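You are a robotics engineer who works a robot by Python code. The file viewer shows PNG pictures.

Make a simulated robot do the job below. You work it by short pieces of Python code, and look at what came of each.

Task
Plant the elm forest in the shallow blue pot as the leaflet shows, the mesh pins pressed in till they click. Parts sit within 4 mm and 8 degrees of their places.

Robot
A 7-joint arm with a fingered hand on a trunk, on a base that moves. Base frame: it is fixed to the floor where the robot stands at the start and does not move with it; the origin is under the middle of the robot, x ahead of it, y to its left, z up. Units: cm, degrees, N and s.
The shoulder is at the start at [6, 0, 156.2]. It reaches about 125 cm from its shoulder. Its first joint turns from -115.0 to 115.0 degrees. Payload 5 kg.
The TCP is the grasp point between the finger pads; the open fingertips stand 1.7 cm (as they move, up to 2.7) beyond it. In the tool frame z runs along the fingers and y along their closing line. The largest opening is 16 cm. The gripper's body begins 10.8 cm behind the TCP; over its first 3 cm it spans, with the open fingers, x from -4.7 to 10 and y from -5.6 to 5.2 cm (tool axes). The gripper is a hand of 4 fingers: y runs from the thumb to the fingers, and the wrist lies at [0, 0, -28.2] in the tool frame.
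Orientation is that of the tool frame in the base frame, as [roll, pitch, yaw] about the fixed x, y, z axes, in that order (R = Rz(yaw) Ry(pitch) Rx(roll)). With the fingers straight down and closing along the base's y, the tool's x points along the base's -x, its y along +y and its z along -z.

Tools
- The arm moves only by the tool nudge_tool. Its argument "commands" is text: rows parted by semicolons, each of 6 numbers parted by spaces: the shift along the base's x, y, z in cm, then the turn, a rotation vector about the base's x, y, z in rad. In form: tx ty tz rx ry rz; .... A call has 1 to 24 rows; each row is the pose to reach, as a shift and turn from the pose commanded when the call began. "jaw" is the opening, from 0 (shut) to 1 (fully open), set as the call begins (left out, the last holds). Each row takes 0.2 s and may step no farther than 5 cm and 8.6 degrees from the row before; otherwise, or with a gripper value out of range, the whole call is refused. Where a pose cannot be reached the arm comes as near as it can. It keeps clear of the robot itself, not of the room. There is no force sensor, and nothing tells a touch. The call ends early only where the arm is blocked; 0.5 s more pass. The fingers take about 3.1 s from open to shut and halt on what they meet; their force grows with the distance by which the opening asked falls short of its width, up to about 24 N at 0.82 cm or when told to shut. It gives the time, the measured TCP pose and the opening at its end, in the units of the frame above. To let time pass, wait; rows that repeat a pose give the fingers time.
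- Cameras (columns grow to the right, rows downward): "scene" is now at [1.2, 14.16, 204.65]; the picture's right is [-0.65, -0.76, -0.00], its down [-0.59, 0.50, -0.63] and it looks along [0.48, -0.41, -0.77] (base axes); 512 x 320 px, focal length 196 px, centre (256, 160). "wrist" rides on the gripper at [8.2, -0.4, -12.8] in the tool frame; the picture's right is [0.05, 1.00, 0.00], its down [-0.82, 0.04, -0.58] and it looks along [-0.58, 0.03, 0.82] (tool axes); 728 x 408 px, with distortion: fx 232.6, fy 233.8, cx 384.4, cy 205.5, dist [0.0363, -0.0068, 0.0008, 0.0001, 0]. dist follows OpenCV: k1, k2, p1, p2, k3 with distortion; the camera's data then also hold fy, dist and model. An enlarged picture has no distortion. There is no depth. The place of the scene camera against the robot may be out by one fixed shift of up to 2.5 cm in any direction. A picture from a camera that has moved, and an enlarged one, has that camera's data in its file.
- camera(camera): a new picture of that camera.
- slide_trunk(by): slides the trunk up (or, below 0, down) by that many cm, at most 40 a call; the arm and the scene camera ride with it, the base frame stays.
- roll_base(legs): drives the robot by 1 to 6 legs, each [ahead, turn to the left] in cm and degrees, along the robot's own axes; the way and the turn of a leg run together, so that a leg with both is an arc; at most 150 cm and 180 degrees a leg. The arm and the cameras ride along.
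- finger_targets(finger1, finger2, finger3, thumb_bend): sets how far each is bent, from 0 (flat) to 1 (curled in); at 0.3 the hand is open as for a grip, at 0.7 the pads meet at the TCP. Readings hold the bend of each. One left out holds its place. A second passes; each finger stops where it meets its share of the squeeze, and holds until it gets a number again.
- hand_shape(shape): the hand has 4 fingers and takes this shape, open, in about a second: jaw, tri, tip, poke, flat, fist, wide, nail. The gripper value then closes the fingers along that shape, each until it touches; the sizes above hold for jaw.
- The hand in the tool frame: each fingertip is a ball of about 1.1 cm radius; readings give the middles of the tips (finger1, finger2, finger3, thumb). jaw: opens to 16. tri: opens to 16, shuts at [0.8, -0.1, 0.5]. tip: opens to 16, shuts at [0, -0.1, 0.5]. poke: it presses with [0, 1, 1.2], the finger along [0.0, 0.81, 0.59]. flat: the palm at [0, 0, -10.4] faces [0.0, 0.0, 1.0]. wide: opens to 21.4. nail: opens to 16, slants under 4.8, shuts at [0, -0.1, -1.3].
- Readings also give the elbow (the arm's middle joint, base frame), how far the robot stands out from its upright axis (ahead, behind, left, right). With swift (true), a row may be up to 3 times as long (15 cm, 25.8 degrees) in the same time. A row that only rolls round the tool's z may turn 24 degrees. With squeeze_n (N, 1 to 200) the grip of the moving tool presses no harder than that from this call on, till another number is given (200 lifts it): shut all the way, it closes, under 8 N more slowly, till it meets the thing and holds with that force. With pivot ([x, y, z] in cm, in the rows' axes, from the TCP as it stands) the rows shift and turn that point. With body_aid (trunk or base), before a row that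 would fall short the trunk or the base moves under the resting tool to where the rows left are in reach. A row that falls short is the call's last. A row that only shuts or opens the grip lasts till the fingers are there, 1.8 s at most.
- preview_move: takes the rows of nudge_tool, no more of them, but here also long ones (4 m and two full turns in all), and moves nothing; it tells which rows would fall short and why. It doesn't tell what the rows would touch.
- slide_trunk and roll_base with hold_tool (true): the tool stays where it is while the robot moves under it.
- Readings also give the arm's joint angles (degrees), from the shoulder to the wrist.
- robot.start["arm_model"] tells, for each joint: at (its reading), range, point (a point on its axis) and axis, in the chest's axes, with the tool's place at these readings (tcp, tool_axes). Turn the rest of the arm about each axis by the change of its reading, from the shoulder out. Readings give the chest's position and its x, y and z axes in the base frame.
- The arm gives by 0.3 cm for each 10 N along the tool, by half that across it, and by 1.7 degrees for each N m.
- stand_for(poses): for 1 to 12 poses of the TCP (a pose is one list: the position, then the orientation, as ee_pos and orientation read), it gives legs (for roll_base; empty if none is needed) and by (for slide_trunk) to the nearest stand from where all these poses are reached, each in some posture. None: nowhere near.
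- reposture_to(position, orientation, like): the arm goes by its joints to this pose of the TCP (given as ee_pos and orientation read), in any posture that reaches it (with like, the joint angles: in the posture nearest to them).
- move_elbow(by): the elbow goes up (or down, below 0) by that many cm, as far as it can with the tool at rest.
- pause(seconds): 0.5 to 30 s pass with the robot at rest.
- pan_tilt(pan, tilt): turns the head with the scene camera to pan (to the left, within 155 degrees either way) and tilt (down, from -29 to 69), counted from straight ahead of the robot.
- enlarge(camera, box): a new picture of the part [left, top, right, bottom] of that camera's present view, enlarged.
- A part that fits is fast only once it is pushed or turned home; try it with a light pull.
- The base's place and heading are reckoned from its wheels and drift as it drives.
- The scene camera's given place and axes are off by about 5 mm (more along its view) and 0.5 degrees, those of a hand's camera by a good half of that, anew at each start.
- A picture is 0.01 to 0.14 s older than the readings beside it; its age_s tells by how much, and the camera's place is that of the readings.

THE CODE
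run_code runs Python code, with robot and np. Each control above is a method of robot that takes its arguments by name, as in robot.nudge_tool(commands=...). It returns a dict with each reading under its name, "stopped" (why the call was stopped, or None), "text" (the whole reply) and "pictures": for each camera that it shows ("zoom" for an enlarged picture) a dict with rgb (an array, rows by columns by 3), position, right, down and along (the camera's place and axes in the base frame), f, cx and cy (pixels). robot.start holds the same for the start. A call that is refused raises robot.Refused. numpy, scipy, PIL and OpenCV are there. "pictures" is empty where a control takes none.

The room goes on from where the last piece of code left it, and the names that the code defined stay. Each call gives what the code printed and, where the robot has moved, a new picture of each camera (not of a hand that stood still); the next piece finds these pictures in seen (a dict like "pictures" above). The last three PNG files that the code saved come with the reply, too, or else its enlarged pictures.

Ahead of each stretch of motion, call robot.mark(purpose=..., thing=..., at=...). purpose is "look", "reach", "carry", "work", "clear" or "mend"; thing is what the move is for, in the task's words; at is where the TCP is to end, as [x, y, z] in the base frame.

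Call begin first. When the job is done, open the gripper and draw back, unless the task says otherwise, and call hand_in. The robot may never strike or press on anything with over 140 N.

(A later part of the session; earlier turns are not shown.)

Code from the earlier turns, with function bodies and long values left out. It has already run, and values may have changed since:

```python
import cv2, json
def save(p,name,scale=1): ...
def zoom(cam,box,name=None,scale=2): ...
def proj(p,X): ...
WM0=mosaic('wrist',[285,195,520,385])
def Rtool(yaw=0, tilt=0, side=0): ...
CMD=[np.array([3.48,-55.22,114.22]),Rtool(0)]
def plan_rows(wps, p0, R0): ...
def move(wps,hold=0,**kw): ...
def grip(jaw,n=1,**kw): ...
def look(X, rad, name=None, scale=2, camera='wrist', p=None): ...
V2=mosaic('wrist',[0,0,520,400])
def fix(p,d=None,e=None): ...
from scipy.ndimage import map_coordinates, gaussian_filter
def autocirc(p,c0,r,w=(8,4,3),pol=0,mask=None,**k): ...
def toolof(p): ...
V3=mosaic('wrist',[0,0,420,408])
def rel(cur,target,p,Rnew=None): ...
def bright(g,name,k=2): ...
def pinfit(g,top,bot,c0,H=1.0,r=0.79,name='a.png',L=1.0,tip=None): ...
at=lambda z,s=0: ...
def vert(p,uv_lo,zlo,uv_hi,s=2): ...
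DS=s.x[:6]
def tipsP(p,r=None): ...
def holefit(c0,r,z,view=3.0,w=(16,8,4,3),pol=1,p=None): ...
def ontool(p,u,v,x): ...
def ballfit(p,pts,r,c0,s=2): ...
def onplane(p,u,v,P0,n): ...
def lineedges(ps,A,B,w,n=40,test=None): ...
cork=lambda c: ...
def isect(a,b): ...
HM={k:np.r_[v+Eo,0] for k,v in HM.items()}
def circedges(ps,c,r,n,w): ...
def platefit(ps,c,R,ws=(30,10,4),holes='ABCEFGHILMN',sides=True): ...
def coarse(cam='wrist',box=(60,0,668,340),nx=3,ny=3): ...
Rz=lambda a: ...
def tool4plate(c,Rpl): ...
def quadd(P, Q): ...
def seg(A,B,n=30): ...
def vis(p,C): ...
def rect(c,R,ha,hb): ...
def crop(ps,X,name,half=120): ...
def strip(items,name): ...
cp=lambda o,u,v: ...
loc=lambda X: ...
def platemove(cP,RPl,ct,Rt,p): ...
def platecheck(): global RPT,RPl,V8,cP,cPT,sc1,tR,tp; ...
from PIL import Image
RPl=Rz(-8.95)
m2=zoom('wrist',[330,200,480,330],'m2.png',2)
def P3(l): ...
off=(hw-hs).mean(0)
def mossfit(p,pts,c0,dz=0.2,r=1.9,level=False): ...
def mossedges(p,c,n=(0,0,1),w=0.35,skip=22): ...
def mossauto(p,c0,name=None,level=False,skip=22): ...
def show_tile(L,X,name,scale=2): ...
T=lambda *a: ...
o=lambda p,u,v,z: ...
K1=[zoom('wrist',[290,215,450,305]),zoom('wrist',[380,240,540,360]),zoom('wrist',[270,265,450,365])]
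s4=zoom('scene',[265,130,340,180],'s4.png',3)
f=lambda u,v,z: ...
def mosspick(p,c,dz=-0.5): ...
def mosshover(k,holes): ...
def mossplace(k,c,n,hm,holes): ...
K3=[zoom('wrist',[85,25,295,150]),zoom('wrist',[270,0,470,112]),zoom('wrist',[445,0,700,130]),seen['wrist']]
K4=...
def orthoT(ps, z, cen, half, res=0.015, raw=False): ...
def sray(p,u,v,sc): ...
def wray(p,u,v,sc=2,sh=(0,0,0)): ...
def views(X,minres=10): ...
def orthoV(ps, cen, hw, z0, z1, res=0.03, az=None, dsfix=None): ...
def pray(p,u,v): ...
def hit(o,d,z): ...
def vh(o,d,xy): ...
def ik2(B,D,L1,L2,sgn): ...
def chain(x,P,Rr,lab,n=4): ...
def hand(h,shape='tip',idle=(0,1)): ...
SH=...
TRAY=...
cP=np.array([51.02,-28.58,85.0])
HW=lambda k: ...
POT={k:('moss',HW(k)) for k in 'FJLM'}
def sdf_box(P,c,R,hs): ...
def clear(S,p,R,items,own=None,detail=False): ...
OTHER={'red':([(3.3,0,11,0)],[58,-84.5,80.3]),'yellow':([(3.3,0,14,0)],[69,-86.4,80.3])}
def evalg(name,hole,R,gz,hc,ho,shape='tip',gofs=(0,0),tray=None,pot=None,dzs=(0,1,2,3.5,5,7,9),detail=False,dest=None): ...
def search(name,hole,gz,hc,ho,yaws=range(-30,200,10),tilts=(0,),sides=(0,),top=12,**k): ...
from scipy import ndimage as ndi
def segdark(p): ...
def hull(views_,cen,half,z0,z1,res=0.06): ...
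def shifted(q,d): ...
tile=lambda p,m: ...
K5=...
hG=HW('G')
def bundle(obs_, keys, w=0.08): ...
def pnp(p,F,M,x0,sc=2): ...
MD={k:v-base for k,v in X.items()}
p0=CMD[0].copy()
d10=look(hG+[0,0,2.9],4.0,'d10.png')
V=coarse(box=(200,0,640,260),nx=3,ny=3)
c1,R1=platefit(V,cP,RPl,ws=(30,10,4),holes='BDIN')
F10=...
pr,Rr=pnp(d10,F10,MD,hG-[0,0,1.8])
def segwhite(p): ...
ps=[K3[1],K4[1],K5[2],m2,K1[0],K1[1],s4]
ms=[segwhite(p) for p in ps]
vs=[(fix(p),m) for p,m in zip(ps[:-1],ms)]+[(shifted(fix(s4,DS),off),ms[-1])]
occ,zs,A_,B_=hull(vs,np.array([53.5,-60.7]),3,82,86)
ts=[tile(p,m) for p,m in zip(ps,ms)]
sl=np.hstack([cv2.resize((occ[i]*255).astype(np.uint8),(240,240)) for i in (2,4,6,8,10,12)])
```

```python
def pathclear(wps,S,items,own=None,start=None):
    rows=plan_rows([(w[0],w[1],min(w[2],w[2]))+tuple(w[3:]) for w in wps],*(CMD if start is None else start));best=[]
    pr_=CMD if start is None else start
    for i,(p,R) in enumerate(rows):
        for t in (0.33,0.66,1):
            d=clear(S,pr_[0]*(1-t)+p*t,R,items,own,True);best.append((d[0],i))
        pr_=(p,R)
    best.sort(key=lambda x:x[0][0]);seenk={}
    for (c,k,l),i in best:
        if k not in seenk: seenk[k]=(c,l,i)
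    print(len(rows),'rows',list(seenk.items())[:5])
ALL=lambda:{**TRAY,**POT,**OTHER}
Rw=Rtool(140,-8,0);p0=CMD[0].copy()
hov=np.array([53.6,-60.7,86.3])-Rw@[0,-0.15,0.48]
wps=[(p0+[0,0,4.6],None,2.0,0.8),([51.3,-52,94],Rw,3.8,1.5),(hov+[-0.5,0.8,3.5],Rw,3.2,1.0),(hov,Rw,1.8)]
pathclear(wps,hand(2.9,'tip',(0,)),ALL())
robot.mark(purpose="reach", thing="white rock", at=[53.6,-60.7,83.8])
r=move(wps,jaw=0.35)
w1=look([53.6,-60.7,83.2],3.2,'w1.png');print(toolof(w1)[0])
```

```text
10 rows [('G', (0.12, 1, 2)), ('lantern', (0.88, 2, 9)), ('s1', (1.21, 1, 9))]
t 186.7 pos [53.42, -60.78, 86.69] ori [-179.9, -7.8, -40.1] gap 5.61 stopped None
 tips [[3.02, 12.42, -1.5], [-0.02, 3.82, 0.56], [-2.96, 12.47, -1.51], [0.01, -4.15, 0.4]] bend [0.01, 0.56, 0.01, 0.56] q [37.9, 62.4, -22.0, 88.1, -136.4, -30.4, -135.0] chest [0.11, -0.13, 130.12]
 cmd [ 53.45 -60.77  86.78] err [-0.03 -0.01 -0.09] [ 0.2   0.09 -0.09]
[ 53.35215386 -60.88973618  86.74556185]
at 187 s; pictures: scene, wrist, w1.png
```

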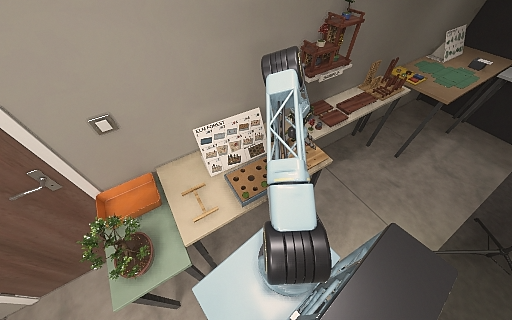

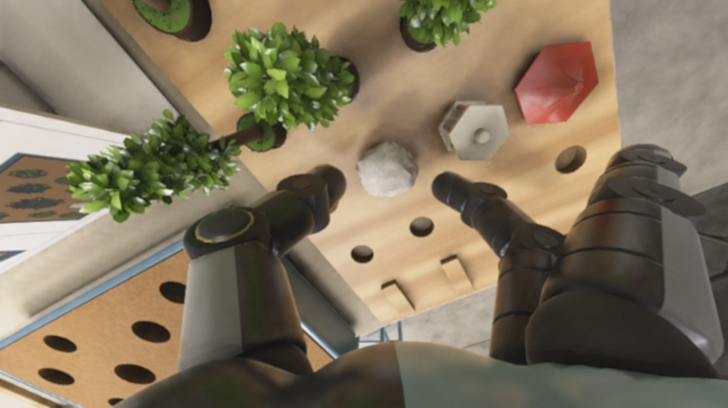

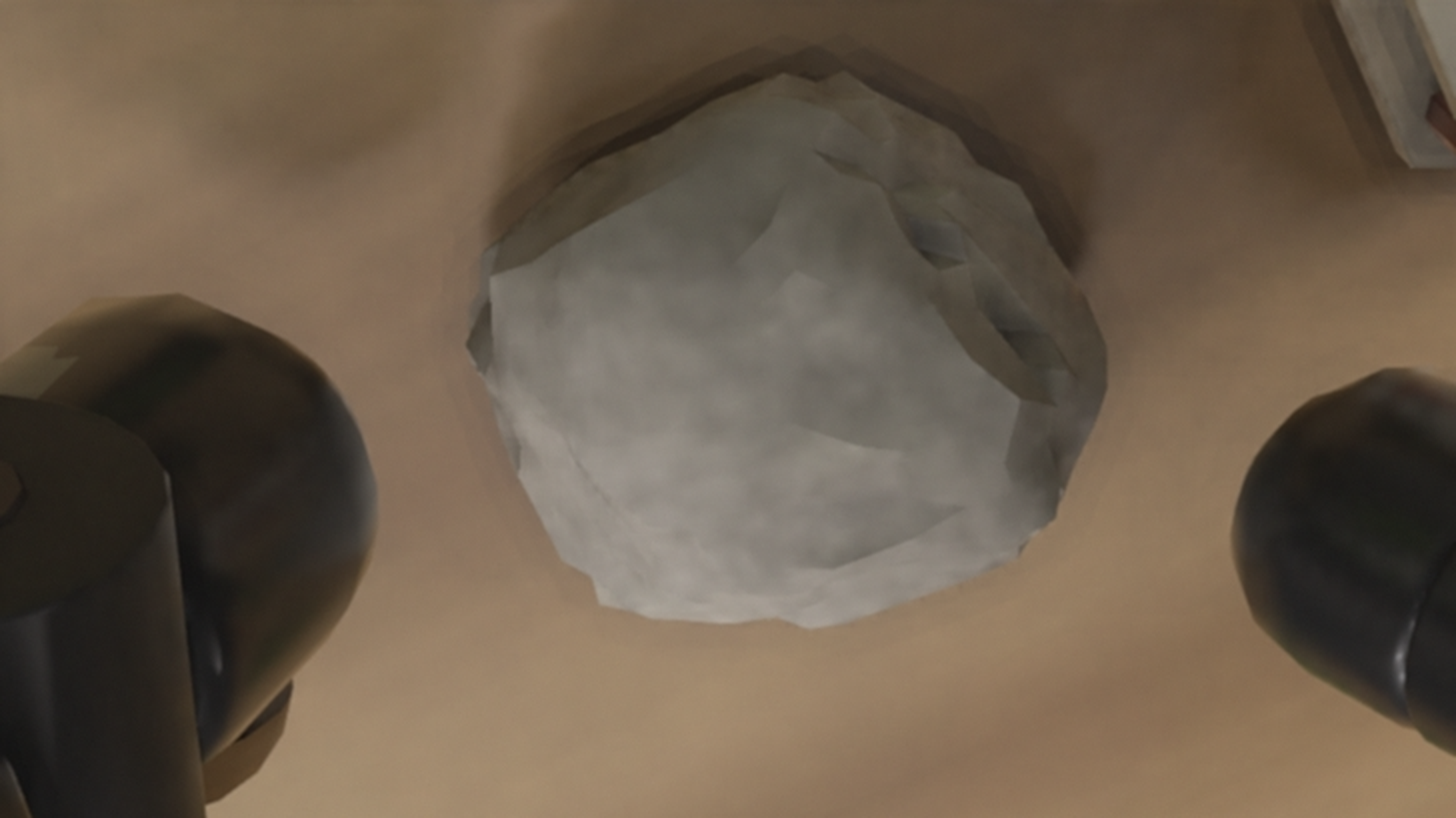

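```python
K6=[zoom('wrist',[410,85,540,170]),zoom('wrist',[480,30,650,135]),zoom('wrist',[200,10,420,140]),zoom('wrist',[60,90,300,230]),zoom('wrist',[110,0,250,70]),zoom('wrist',[370,0,510,70]),seen['wrist']]
save(K4[1],'a.png',2);save(K5[2],'b.png',2);save(K1[0],'c.png',2)
```

```text
at 187 s; pictures: a.png, b.png, c.png
```

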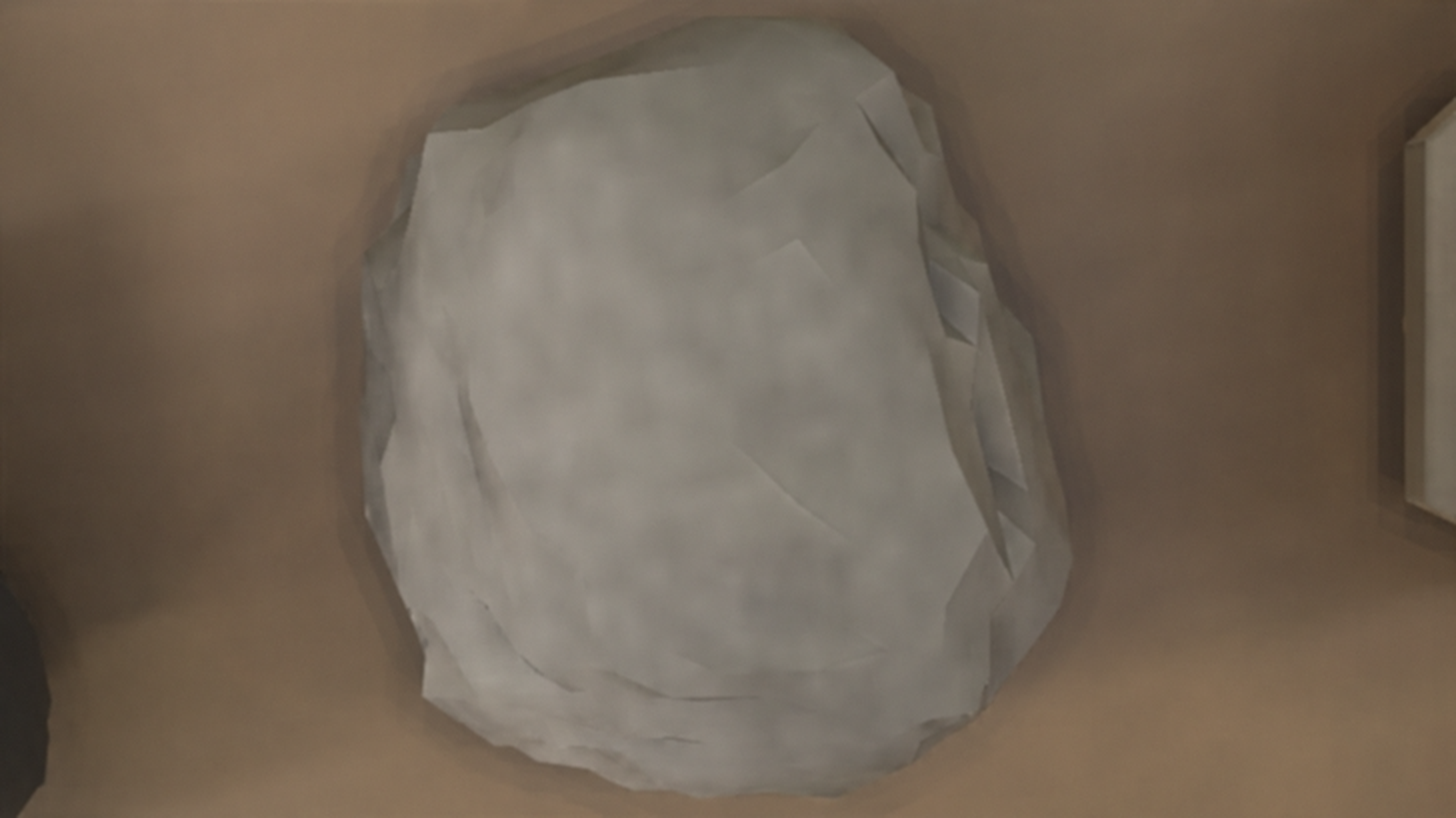

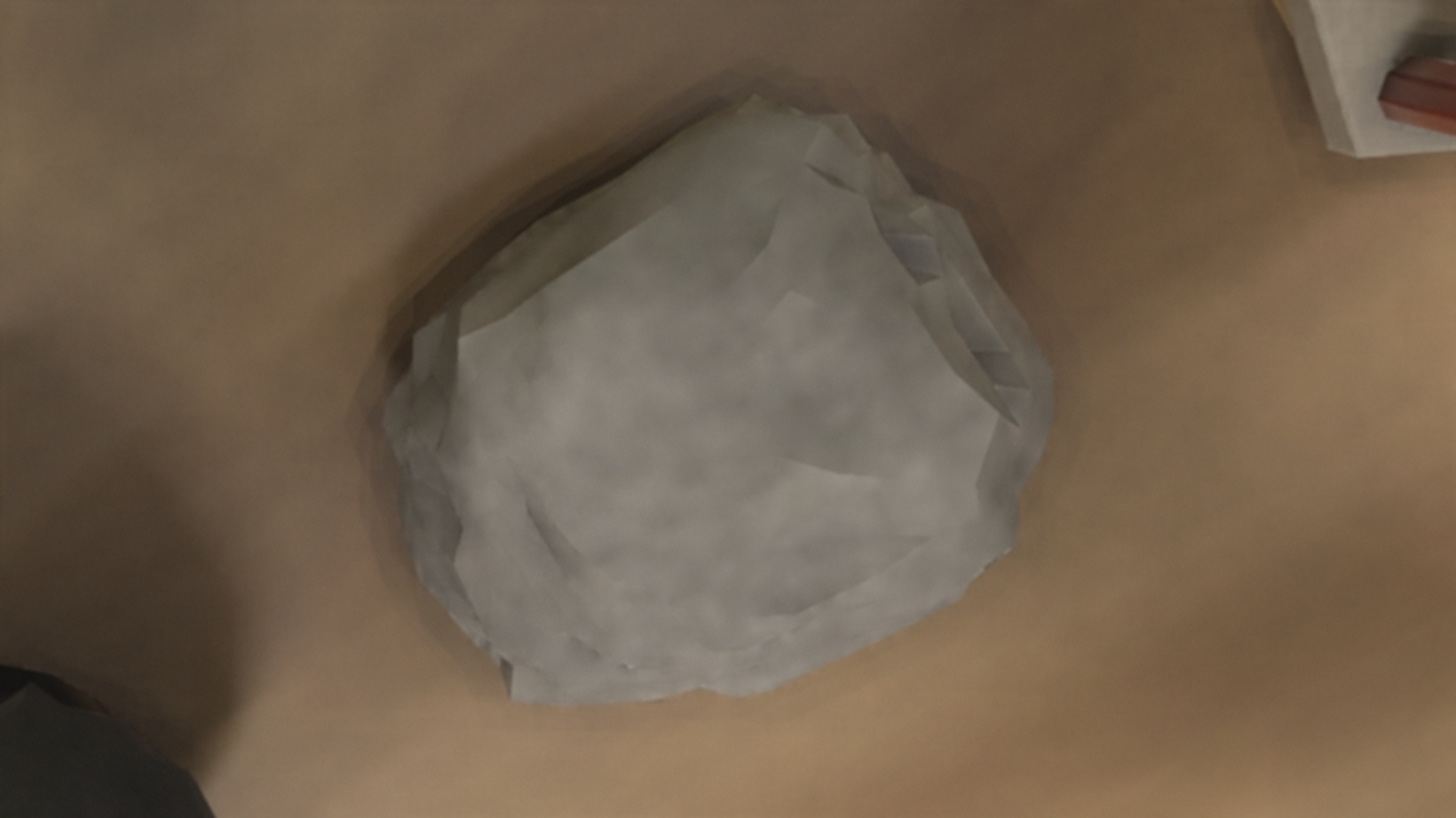

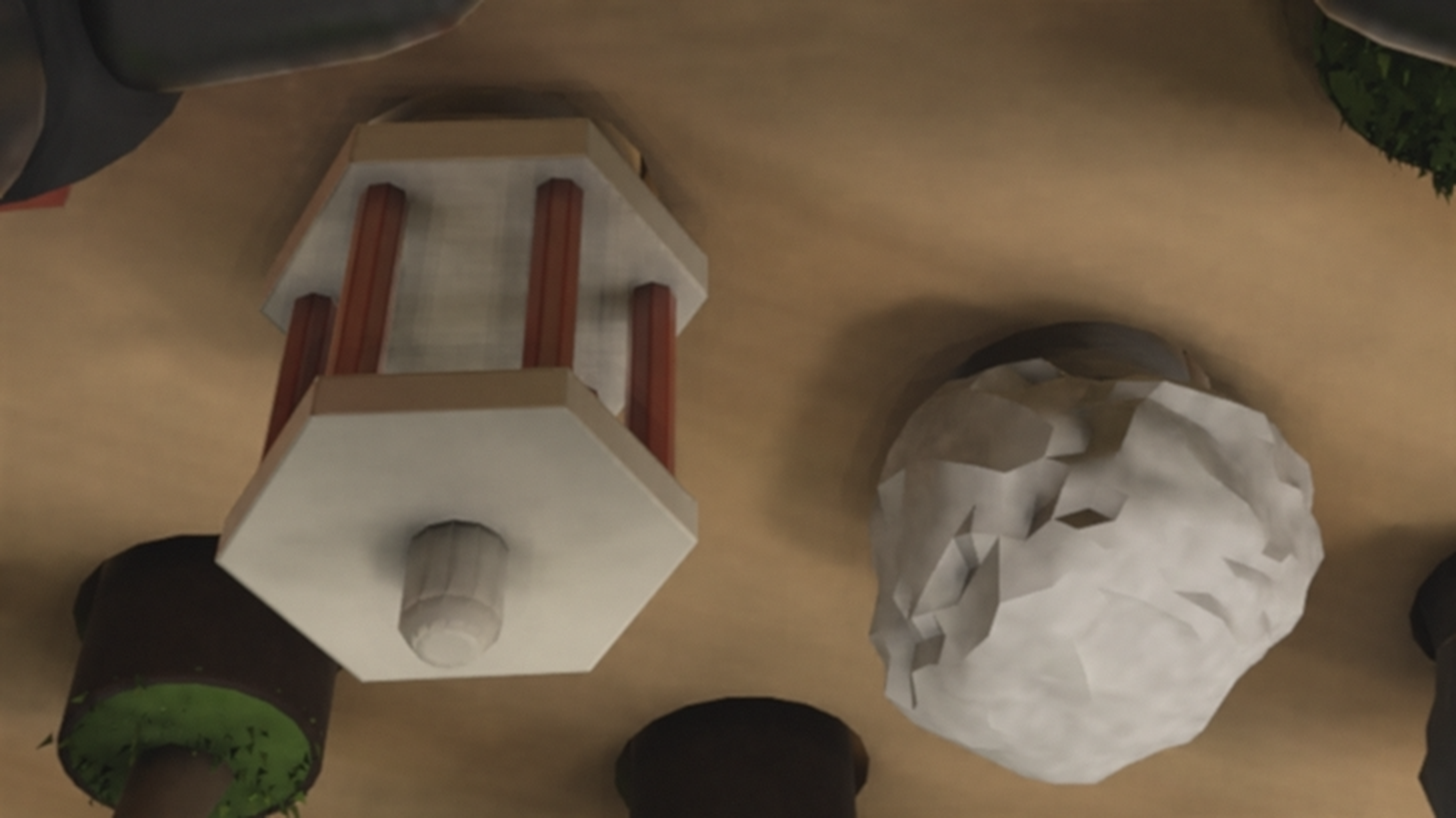

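```python
W1=dict(p1=(492,276),p2=(815,151),p3=(1019,400),p4=(599,604),p5=(967,264),p6=(797,272),p7=(966,507),p8=(1056,403),p9=(467,346),p10=(938,270),p11=(1003,332))
W4=dict(p1=(428,133),p2=(858,101),p3=(987,531),p4=(422,696),p5=(977,345),p6=(798,240),p7=(888,649),p8=(1013,579),p9=(364,258),p10=(946,335),p11=(989,467))
W5=dict(p1=(459,338),p2=(804,162),p3=(999,414),p4=(511,699),p5=(942,277),p6=(791,292),p7=(932,536),p8=(1018,426),p9=(384,422),p10=(918,285),p11=(974,351))
WK=dict(p2=(915,706),p8=(998,537),p5=(912,620),p11=(970,571),p10=(944,636))
X=bundle([(w1,W1,2),(K4[1],W4,2),(K5[2],W5,2)],list(W1))
print({k:v.round(2) for k,v in X.items()})
for k in WK: print(k,((proj(fix(K1[0]),X[k])+0.5)*2).round(0),WK[k])
# tray holes as a local reference
wz=zoom('wrist',[335,195,470,275]);
for c0 in ([47.65,-53.07,81.65],[46.68,-59.65,81.65]): print(autocirc(wz,c0,1.177,z=81.65,w=(20,8,3),pol=1,free_r=True)[::2])
tp,tR=toolof(w1)
for uv in [(467,346),(1108,370)]: print(uv,o(w1,*uv,83.3))
print(o(w1,800,72,83.3),o(w1,800,628,83.7))
```

```text
shifts [ 0.03  0.09  0.   -0.14  0.04  0.03] res 0.37
{'p1': array([ 55.55, -59.64,  83.92]), 'p2': array([ 54.93, -62.08,  84.21]), 'p3': array([ 52.69, -62.22,  84.57]), 'p4': array([ 52.79, -58.34,  83.11]), 'p5': array([ 53.6 , -62.44,  84.11]), 'p6': array([ 54.41, -61.53,  84.63]), 'p7': array([ 52.25, -61.45,  84.57]), 'p8': array([ 52.33, -62.36,  84.09]), 'p9': array([ 55.16, -58.88,  82.99]), 'p10': array([ 53.71, -62.27,  84.22]), 'p11': array([ 52.98, -62.37,  84.03])}
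p2 [918. 686.] (915, 706)
p8 [1004.  504.] (998, 537)
p5 [938. 589.] (912, 620)
p11 [972. 543.] (970, 571)
p10 [952. 609.] (944, 636)
(array([ 47.47847624, -53.04491953,  81.65      ]), np.float64(1.1884330594302932))
(array([ 46.53651499, -59.7092346 ,  81.65      ]), np.float64(1.1889145512918569))
(467, 346) [ 55.14 -58.97  83.3 ]
(1108, 370) [ 52.02 -62.74  83.3 ]
[ 55.25 -62.22  83.3 ] [ 51.86 -59.67  83.7 ]
at 187 s; pictures: 873_zoom.png
```

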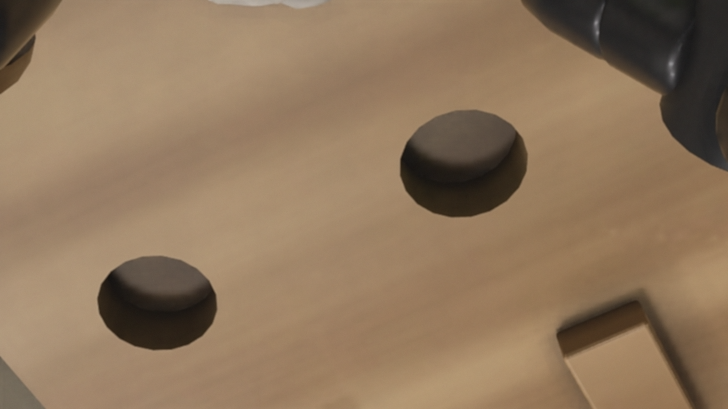

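```python
X=bundle([(w1,W1,2),(K4[1],W4,2),(K5[2],W5,2),(K1[0],WK,2)],list(W1));XW=X
print({k:v.round(2) for k,v in X.items()})
tgt=np.array([53.6,-60.83,83.3])-Rw@[0,-0.1,0.48]
pn,Rn=rel(toolof(w1)[0],tgt,w1);print(pn)
r=move([(pn+[0,0,1.6],None,1.4),(pn,None,0.8)])
w2=look([53.6,-60.8,83.2],3.2)
r=grip(0.0,n=3,squeeze_n=8)
w3=look([53.6,-60.8,83.2],3.2)
Image.fromarray(np.hstack([w2['rgb'],w3['rgb']])).save('d3.png')
```

```text
shifts [ 0.09  0.03 -0.   -0.16 -0.03  0.01 -0.02  0.01 -0.01] res 0.55
{'p1': array([ 55.59, -59.71,  84.16]), 'p2': array([ 54.96, -62.11,  84.4 ]), 'p3': array([ 52.77, -62.25,  84.8 ]), 'p4': array([ 52.88, -58.43,  83.36]), 'p5': array([ 53.69, -62.48,  84.41]), 'p6': array([ 54.47, -61.57,  84.86]), 'p7': array([ 52.35, -61.49,  84.81]), 'p8': array([ 52.43, -62.38,  84.36]), 'p9': array([ 55.2 , -58.96,  83.24]), 'p10': array([ 53.78, -62.3 ,  84.45]), 'p11': array([ 53.05, -62.39,  84.27])}
[ 53.58480096 -60.74589454  83.8050955 ]
t 187.6 pos [53.6, -60.77, 83.75] ori [-179.8, -8.0, -40.1] gap 5.61 stopped None
 tips [[3.02, 12.42, -1.5], [-0.02, 3.82, 0.56], [-2.96, 12.47, -1.51], [0.01, -4.15, 0.4]] bend [0.01, 0.56, 0.01, 0.56] q [38.5, 65.1, -20.9, 86.8, -135.4, -28.8, -135.7] chest [0.12, -0.13, 130.11]
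 cmd [ 53.58 -60.75  83.81] err [ 0.02 -0.02 -0.06] [ 0.15 -0.13 -0.07]
t 189.5 pos [53.58, -60.76, 83.8] ori [-179.8, -8.0, -40.1] gap 4.13 stopped None
 tips [[3.03, 10.55, -0.01], [0.02, 3.01, 0.59], [-3.0, 10.51, 0.01], [-0.05, -3.42, 0.38]] bend [0.18, 0.6, 0.18, 0.59] q [38.6, 65.0, -20.8, 86.8, -135.3, -28.8, -135.8] chest [0.11, -0.13, 130.11]
 cmd [ 53.58 -60.75  83.81] err [-0.   -0.01 -0.01] [ 0.15 -0.13 -0.07]
at 189 s; pictures: scene, wrist, d3.png
```

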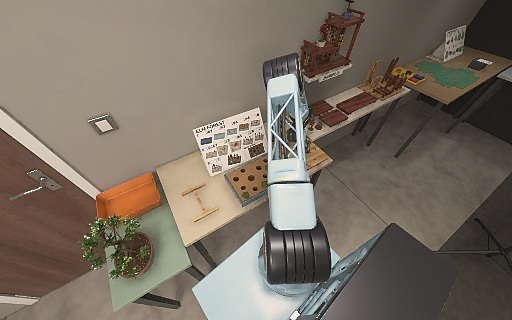

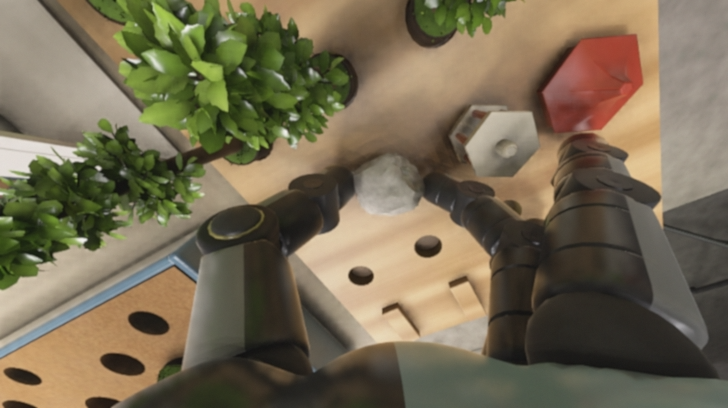

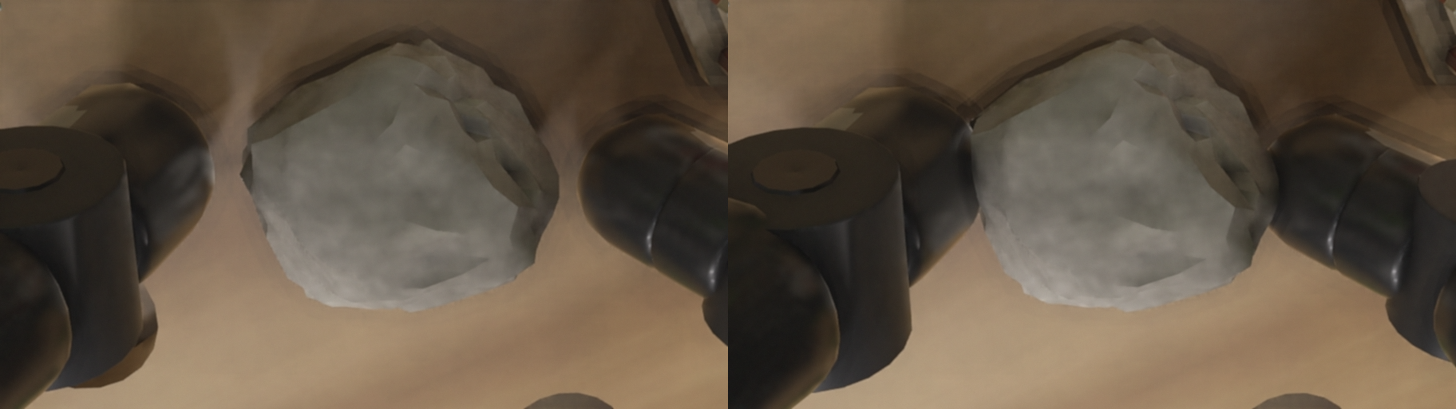

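```python
hK=HW('K');print(hK)
robot.mark(purpose="carry", thing="white rock", at=[float(hK[0]),float(hK[1]),86.8])
tp3,tR3=toolof(w3)
p0=CMD[0].copy()
r=move([(p0+[0,0,1.8],None,0.9),(p0+[-0.8,0.2,7.0],None,2.0)])
tp,tR=toolof(robot.camera(camera='wrist')['pictures']['wrist'])
w4=look(tp+tR@tR3.T@(np.array([53.6,-60.8,83.2])-tp3),3.2,'w4.png')
w5=look([53.6,-60.8,81.65],2.4,'w5.png')
```

```text
[ 45.25723351 -21.39177359  85.        ]
t 191.0 pos [52.86, -60.46, 90.75] ori [-179.8, -8.1, -40.1] gap 1.8 stopped None
 tips [[2.95, 12.38, -1.37], [-0.03, 1.88, 0.71], [-2.98, 12.46, -1.42], [-0.04, -2.32, 0.43]] bend [0.02, 0.66, 0.02, 0.65] q [36.8, 58.5, -23.6, 91.0, -136.8, -31.8, -135.2] chest [0.13, -0.14, 130.11]
 cmd [ 52.78 -60.55  90.81] err [ 0.08  0.09 -0.06] [ 0.09 -0.2  -0.07]
at 191 s; pictures: scene, wrist, w4.png, w5.png
```

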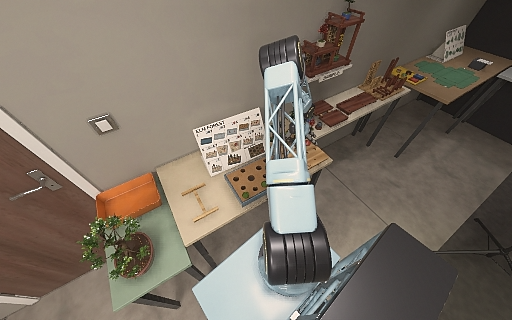

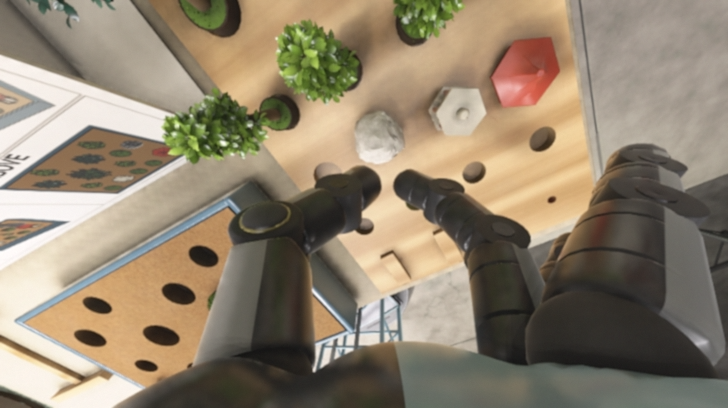

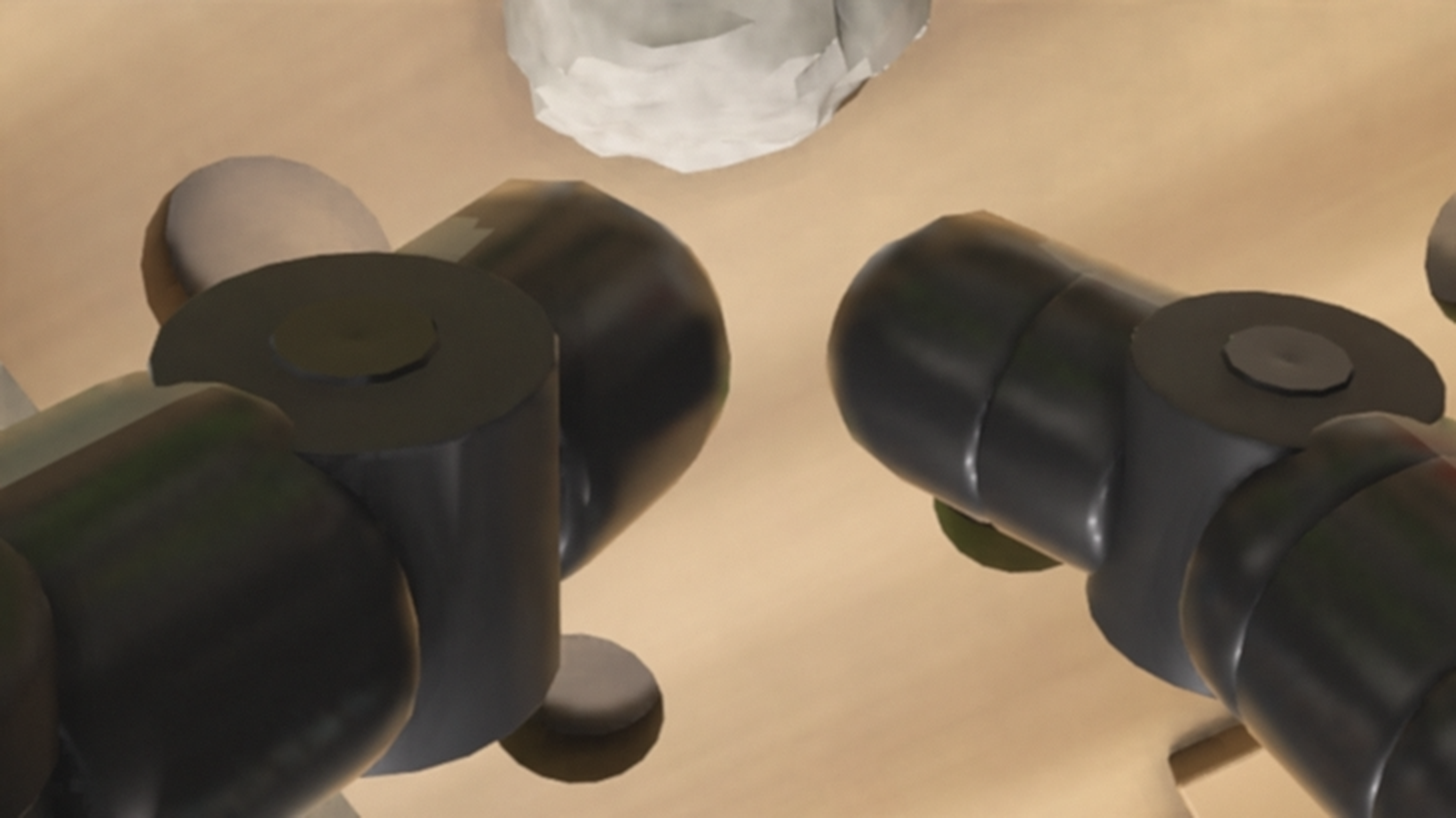

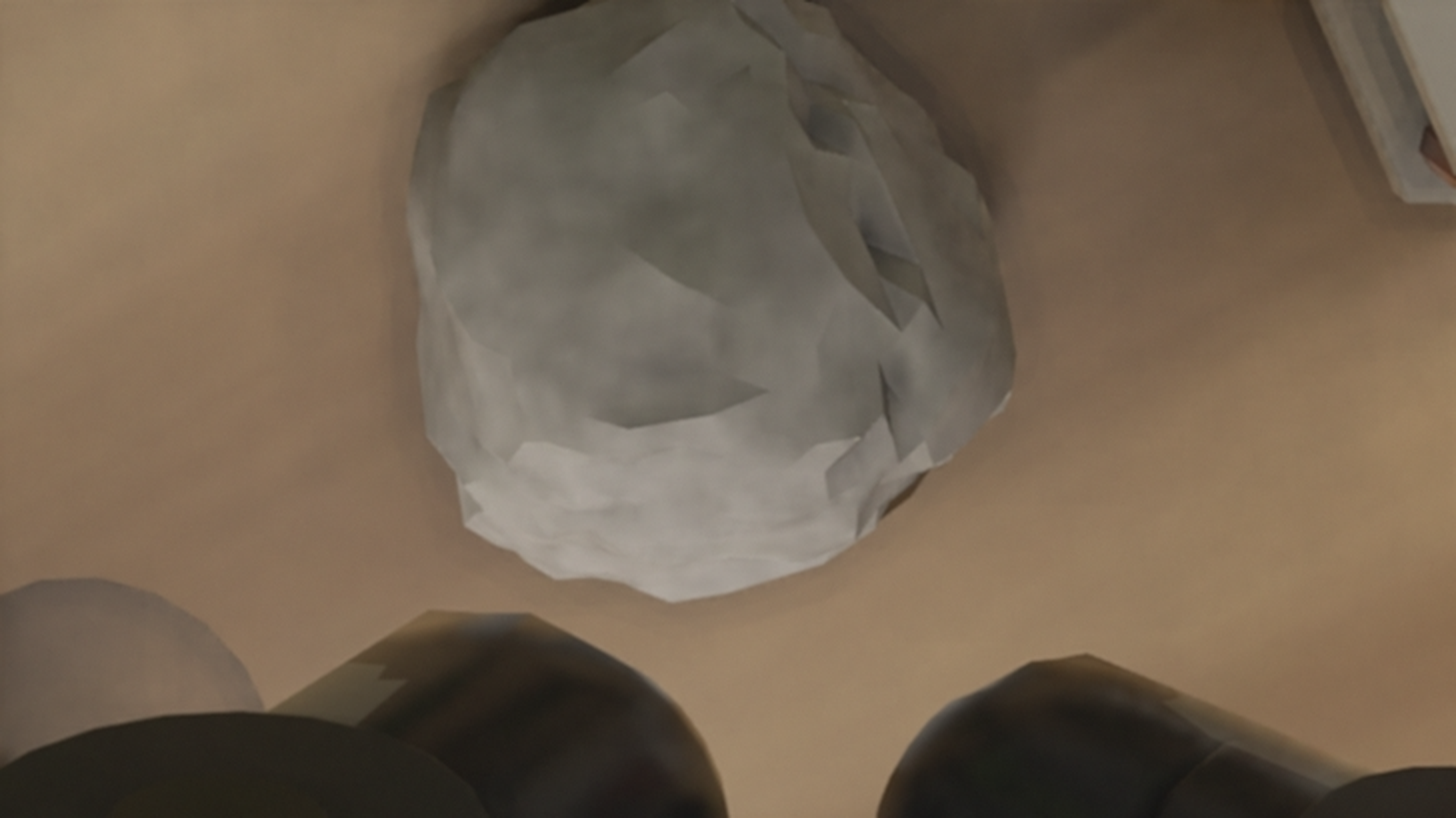

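```python
w6=look([53.9,-60.8,83.2],3.0,'w6.png')
s6=zoom('scene',[280,138,310,160],'s6.png',2)
print(robot.camera(camera='wrist')['text'][:600])
```

```text
taken
at 191 s; pictures: w6.png, s6.png
```

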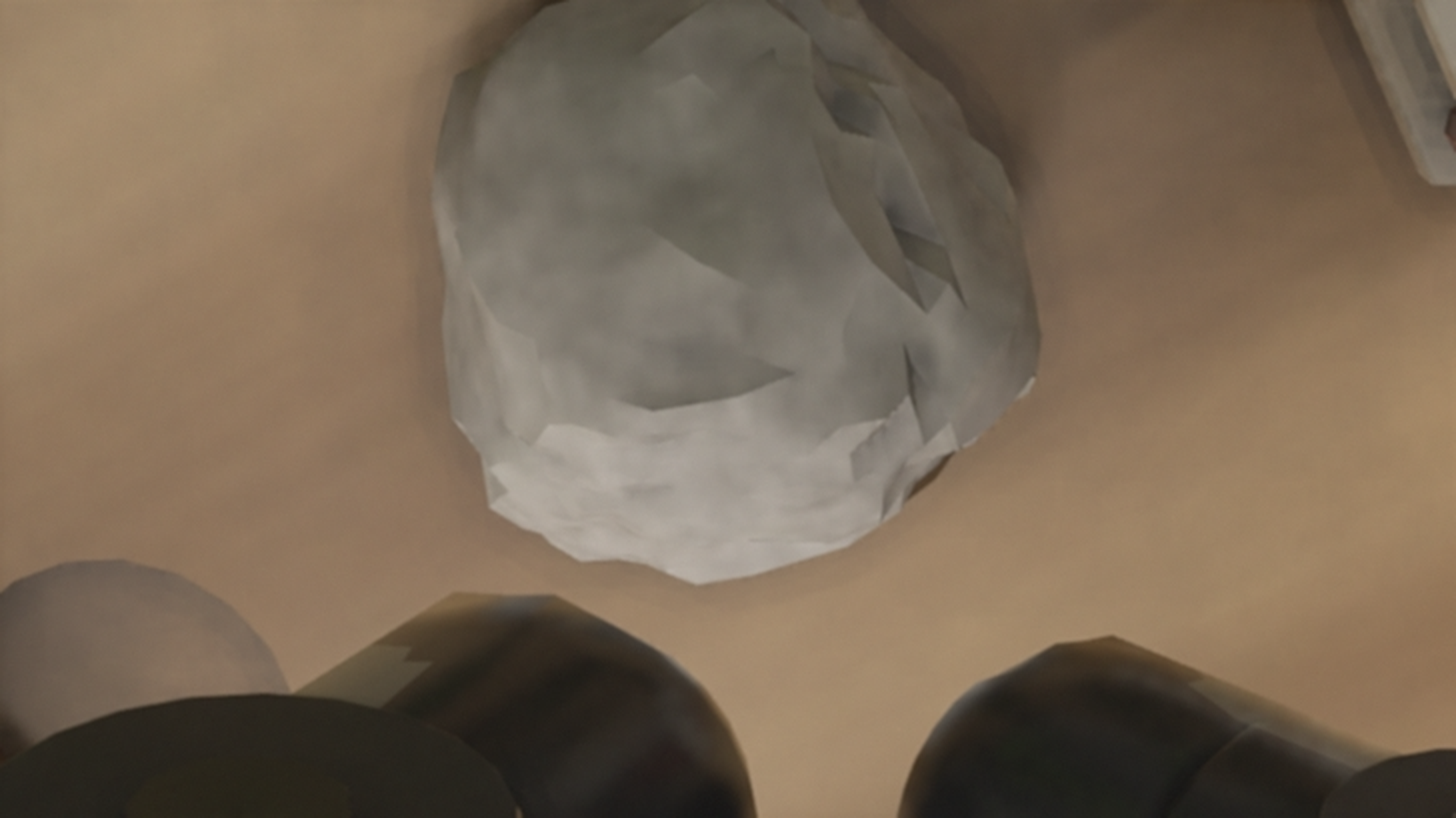

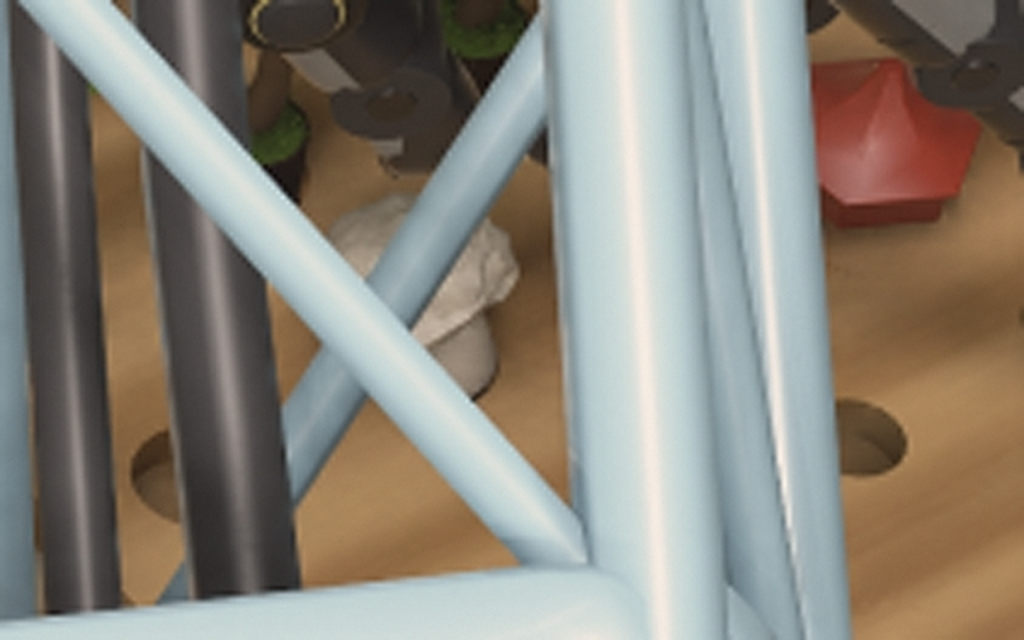

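```python
w7=zoom('wrist',[318,103,440,171],'w7.png',2)
```

```text
at 191 s; pictures: w7.png
```

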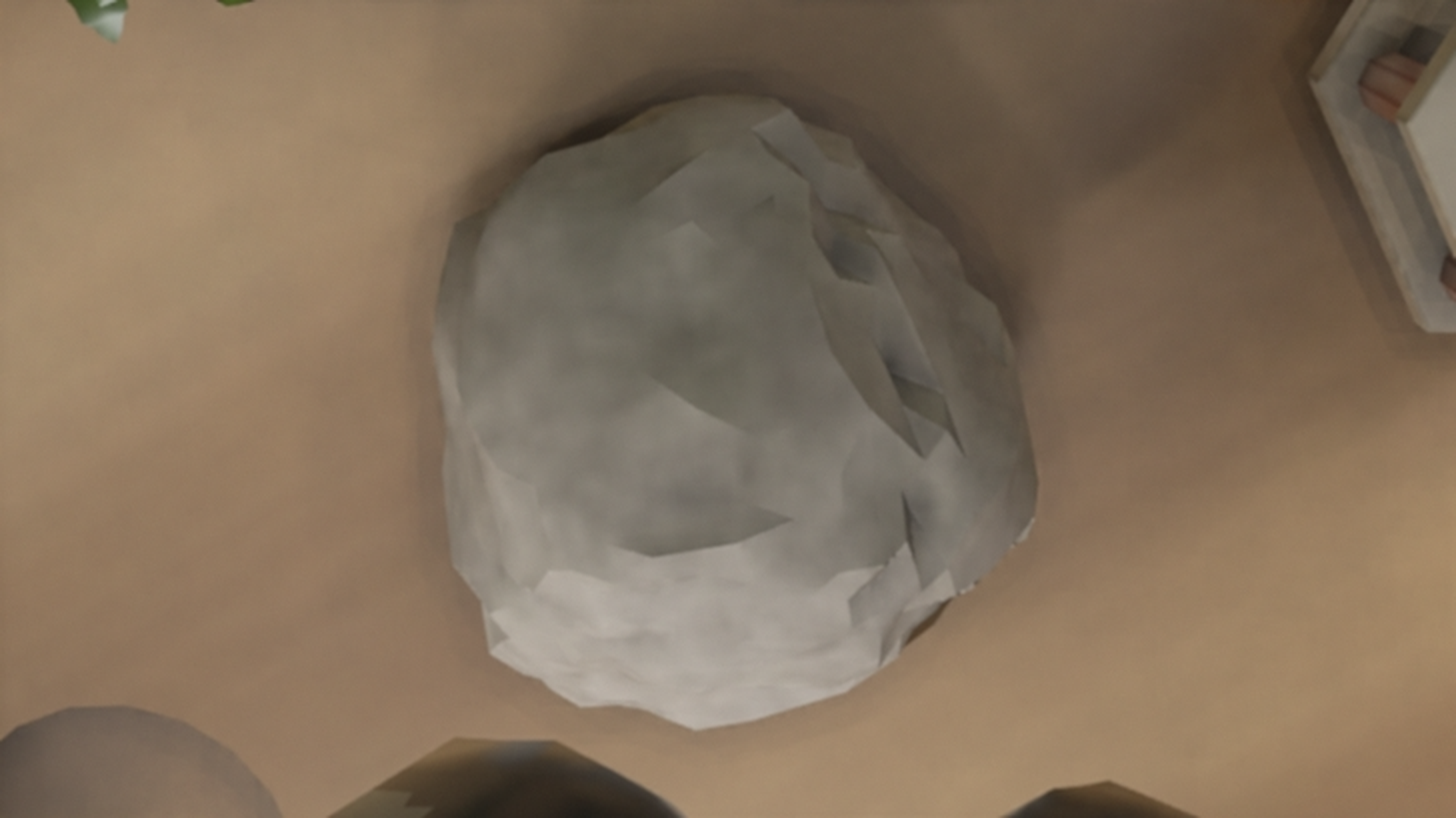

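```python
baseW=np.array([53.6,-60.75,80.45])
MW={k:v-baseW for k,v in XW.items()}
W7=dict(p2=(752,129),p3=(870,409),p5=(875,285),p6=(691,222),p7=(794,519),p8=(925,459),p10=(840,277),p11=(891,372),p4=(490,654),p1=(457,222))
for ex in ([],['p4','p1'],['p4'],['p1']):
    pr,Rr=pnp(w7,{k:v for k,v in W7.items() if k not in ex},MW,baseW+[0,0,0.5]);print(ex,Rr[:,2].round(2),(pr+3*Rr[:,2]).round(2))
    print({k:((proj(fix(w7),pr+Rr@v)+0.5)*2).round(0) for k,v in MW.items() if k in('p1','p4','p9')})
```

```text
pnp res px 1.09 pos [ 53.22 -61.09  81.09] rot [ -7.5  28.7 -11. ]
[] [0.49 0.08 0.87] [ 54.68 -60.86  83.7 ]
{'p1': array([455., 223.]), 'p4': array([491., 653.]), 'p9': array([448., 344.])}
pnp res px 1.04 pos [ 53.49 -61.03  80.62] rot [ -6.9  24.3 -11.9]
['p4', 'p1'] [0.42 0.07 0.9 ] [ 54.75 -60.82  83.34]
{'p1': array([447., 209.]), 'p4': array([482., 632.]), 'p9': array([435., 322.])}
pnp res px 1.05 pos [ 53.26 -61.14  80.88] rot [ -8.3  27.6 -10.8]
['p4'] [0.47 0.09 0.88] [ 54.67 -60.86  83.51]
{'p1': array([457., 222.]), 'p4': array([496., 647.]), 'p9': array([451., 339.])}
pnp res px 1.04 pos [ 53.26 -61.08  81.07] rot [ -7.3  28.1 -10.7]
['p1'] [0.48 0.08 0.87] [ 54.69 -60.85  83.7 ]
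{'p1': array([452., 224.]), 'p4': array([490., 654.]), 'p9': array([445., 344.])}
at 191 s; pictures: none, as the robot has not moved
```

```python
prW,RrW=pnp(w7,W7,MW,baseW+[0,0,0.5])
print([v for v in views([53.6,-60.75,83.3],14)])
def grab(p,q,c,rin=1.2,rout=3.1):
    H,W=p['rgb'].shape[:2];u,v=proj(q,np.array(c));s=p['f']/((np.array(c)-np.array(q['position']))@np.array(q['along']))
    def blob(r):
        g=np.random.RandomState(0).randn(600,3);g/=np.linalg.norm(g,axis=1)[:,None];uv=proj(q,np.array(c)+g*r);m=np.zeros((H,W),np.uint8);cv2.fillConvexPoly(m,cv2.convexHull(uv.astype(np.int32)),1);return m>0
    m=np.full((H,W),cv2.GC_BGD,np.uint8);m[blob(rout)]=cv2.GC_PR_BGD;m[blob(1.9)]=cv2.GC_PR_FGD;m[blob(rin)]=cv2.GC_FGD
    cv2.grabCut(p['rgb'].copy(),m,None,np.zeros((1,65)),np.zeros((1,65)),4,cv2.GC_INIT_WITH_MASK)
    f=(m==1)|(m==3);l,n=ndi.label(f);f=l==l[int(np.clip(v,0,H-1)),int(np.clip(u,0,W-1))]
    o=np.zeros((H,W),np.uint8);cv2.fillConvexPoly(o,cv2.convexHull(np.argwhere(f)[:,::-1].astype(np.int32)),1);return o>0
def tobody(q,pr,Rr,base):
    q=dict(q);q['position']=Rr.T@(np.array(q['position'])-pr)+base
    for k in ('right','down','along'): q[k]=Rr.T@np.array(q[k])
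    return q
cW=[53.6,-60.8,83.4]
VW=[(w1,fix(w1)),(w2,fix(w2)),(K4[1],shifted(fix(K4[1]),[0.09,0.03,0])),(K5[2],shifted(fix(K5[2]),[-0.16,-0.03,0])),(K1[0],fix(K1[0])),(m2,shifted(fix(m2),[-0.15,0.03,0])),(w7,tobody(fix(w7),prW,RrW,baseW)),(s4,shifted(fix(s4,DS),off)),(K1[1],fix(K1[1]))]
MS=[grab(p,q,cW) for p,q in VW]
ts=[tile(p,m) for (p,q),m in zip(VW,MS)]
Image.fromarray(np.vstack([np.hstack(ts[i:i+3]) for i in (0,3,6)])).save('a.png')
```

```text
pnp res px 1.09 pos [ 53.22 -61.09  81.09] rot [ -7.5  28.7 -11. ]
[(76.0, 45, 50, 'V4', 0), (64.4, 66, 142, 'w2', 0), (64.3, 70, 142, 'w1', 0), (64.3, 66, 141, 'w3', 0), (63.9, 75, 140, 'w6', 0), (63.9, 75, 140, 'w5', 0), (63.8, 85, 144, 'ps', 0), (63.7, 87, 162, 'ps', 1), (63.5, 75, 140, 'w7', 0), (57.2, 71, -173, 'ps', 2), (56.7, 36, 14, 'V3', 18), (51.2, 46, -7, 'V2', 9), (47.7, 36, 32, 'ps', 4), (45.9, 75, 140, 'w4', 0), (42.6, 36, 32, 'K1', 2), (36.3, 36, 32, 'ps', 5), (30.1, 41, 49, 'V10', 10), (24.5, 41, 49, 'ps', 3), (24.1, 45, 50, 'g14', 0), (21.5, 46, -55, 's6', 0), (19.3, 37, -5, 'WM0', 1), (19.1, 37, -5, 'wC', 0), (17.3, 85, 144, 'K3', 3)]
at 191 s; pictures: a.png
```

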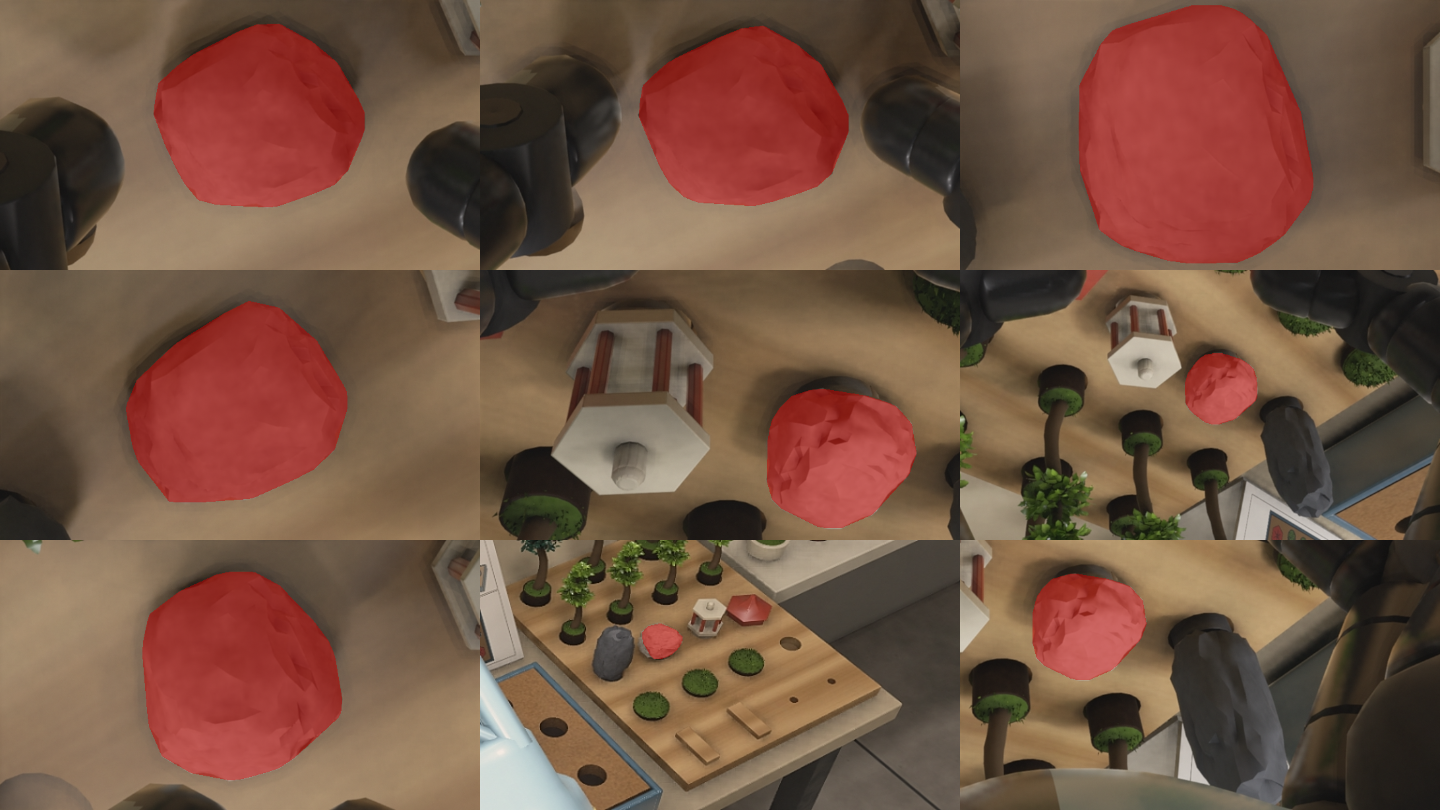

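```python
VW2=VW[:7]+[VW[8]];MS2=MS[:7]+[MS[8]]
ex=[(WM0[1],fix(WM0[1])),(V2[9],fix(V2[9])),(V3[18],fix(V3[18]))]
def crop(p,q,c,r=3.2):
    u,v=proj(q,np.array(c));s=p['f']/((np.array(c)-np.array(q['position']))@np.array(q['along']));k=240/(r*s)
    M=np.array([[k,0,240-k*u],[0,k,240-k*v]]);return cv2.warpAffine(p['rgb'],M,(480,480),flags=cv2.INTER_CUBIC)
Image.fromarray(np.hstack([crop(p,q,cW) for p,q in ex])).save('b.png')
VW2.append(ex[0]);MS2.append(grab(*ex[0],cW))
occ,zs,A_,B_=hull([(q,ndi.binary_dilation(m,iterations=1)) for (p,q),m in zip(VW2,MS2)],np.array([53.6,-60.75]),3,82.25,85.25,res=0.05)
sl=[]
for z,o2 in zip(zs,occ):
    im=np.repeat(cv2.resize((o2*200).astype(np.uint8),(240,240),interpolation=cv2.INTER_NEAREST)[...,None],3,2).copy();cv2.circle(im,(120,120),int(1.33*40),(255,0,0));cv2.putText(im,'%.2f'%z,(2,14),0,0.5,(255,255,0));sl.append(im)
Image.fromarray(np.vstack([np.hstack(sl[:6]),np.hstack(sl[6:12])])).save('a.png')
```

```text
at 191 s; pictures: b.png, a.png
```

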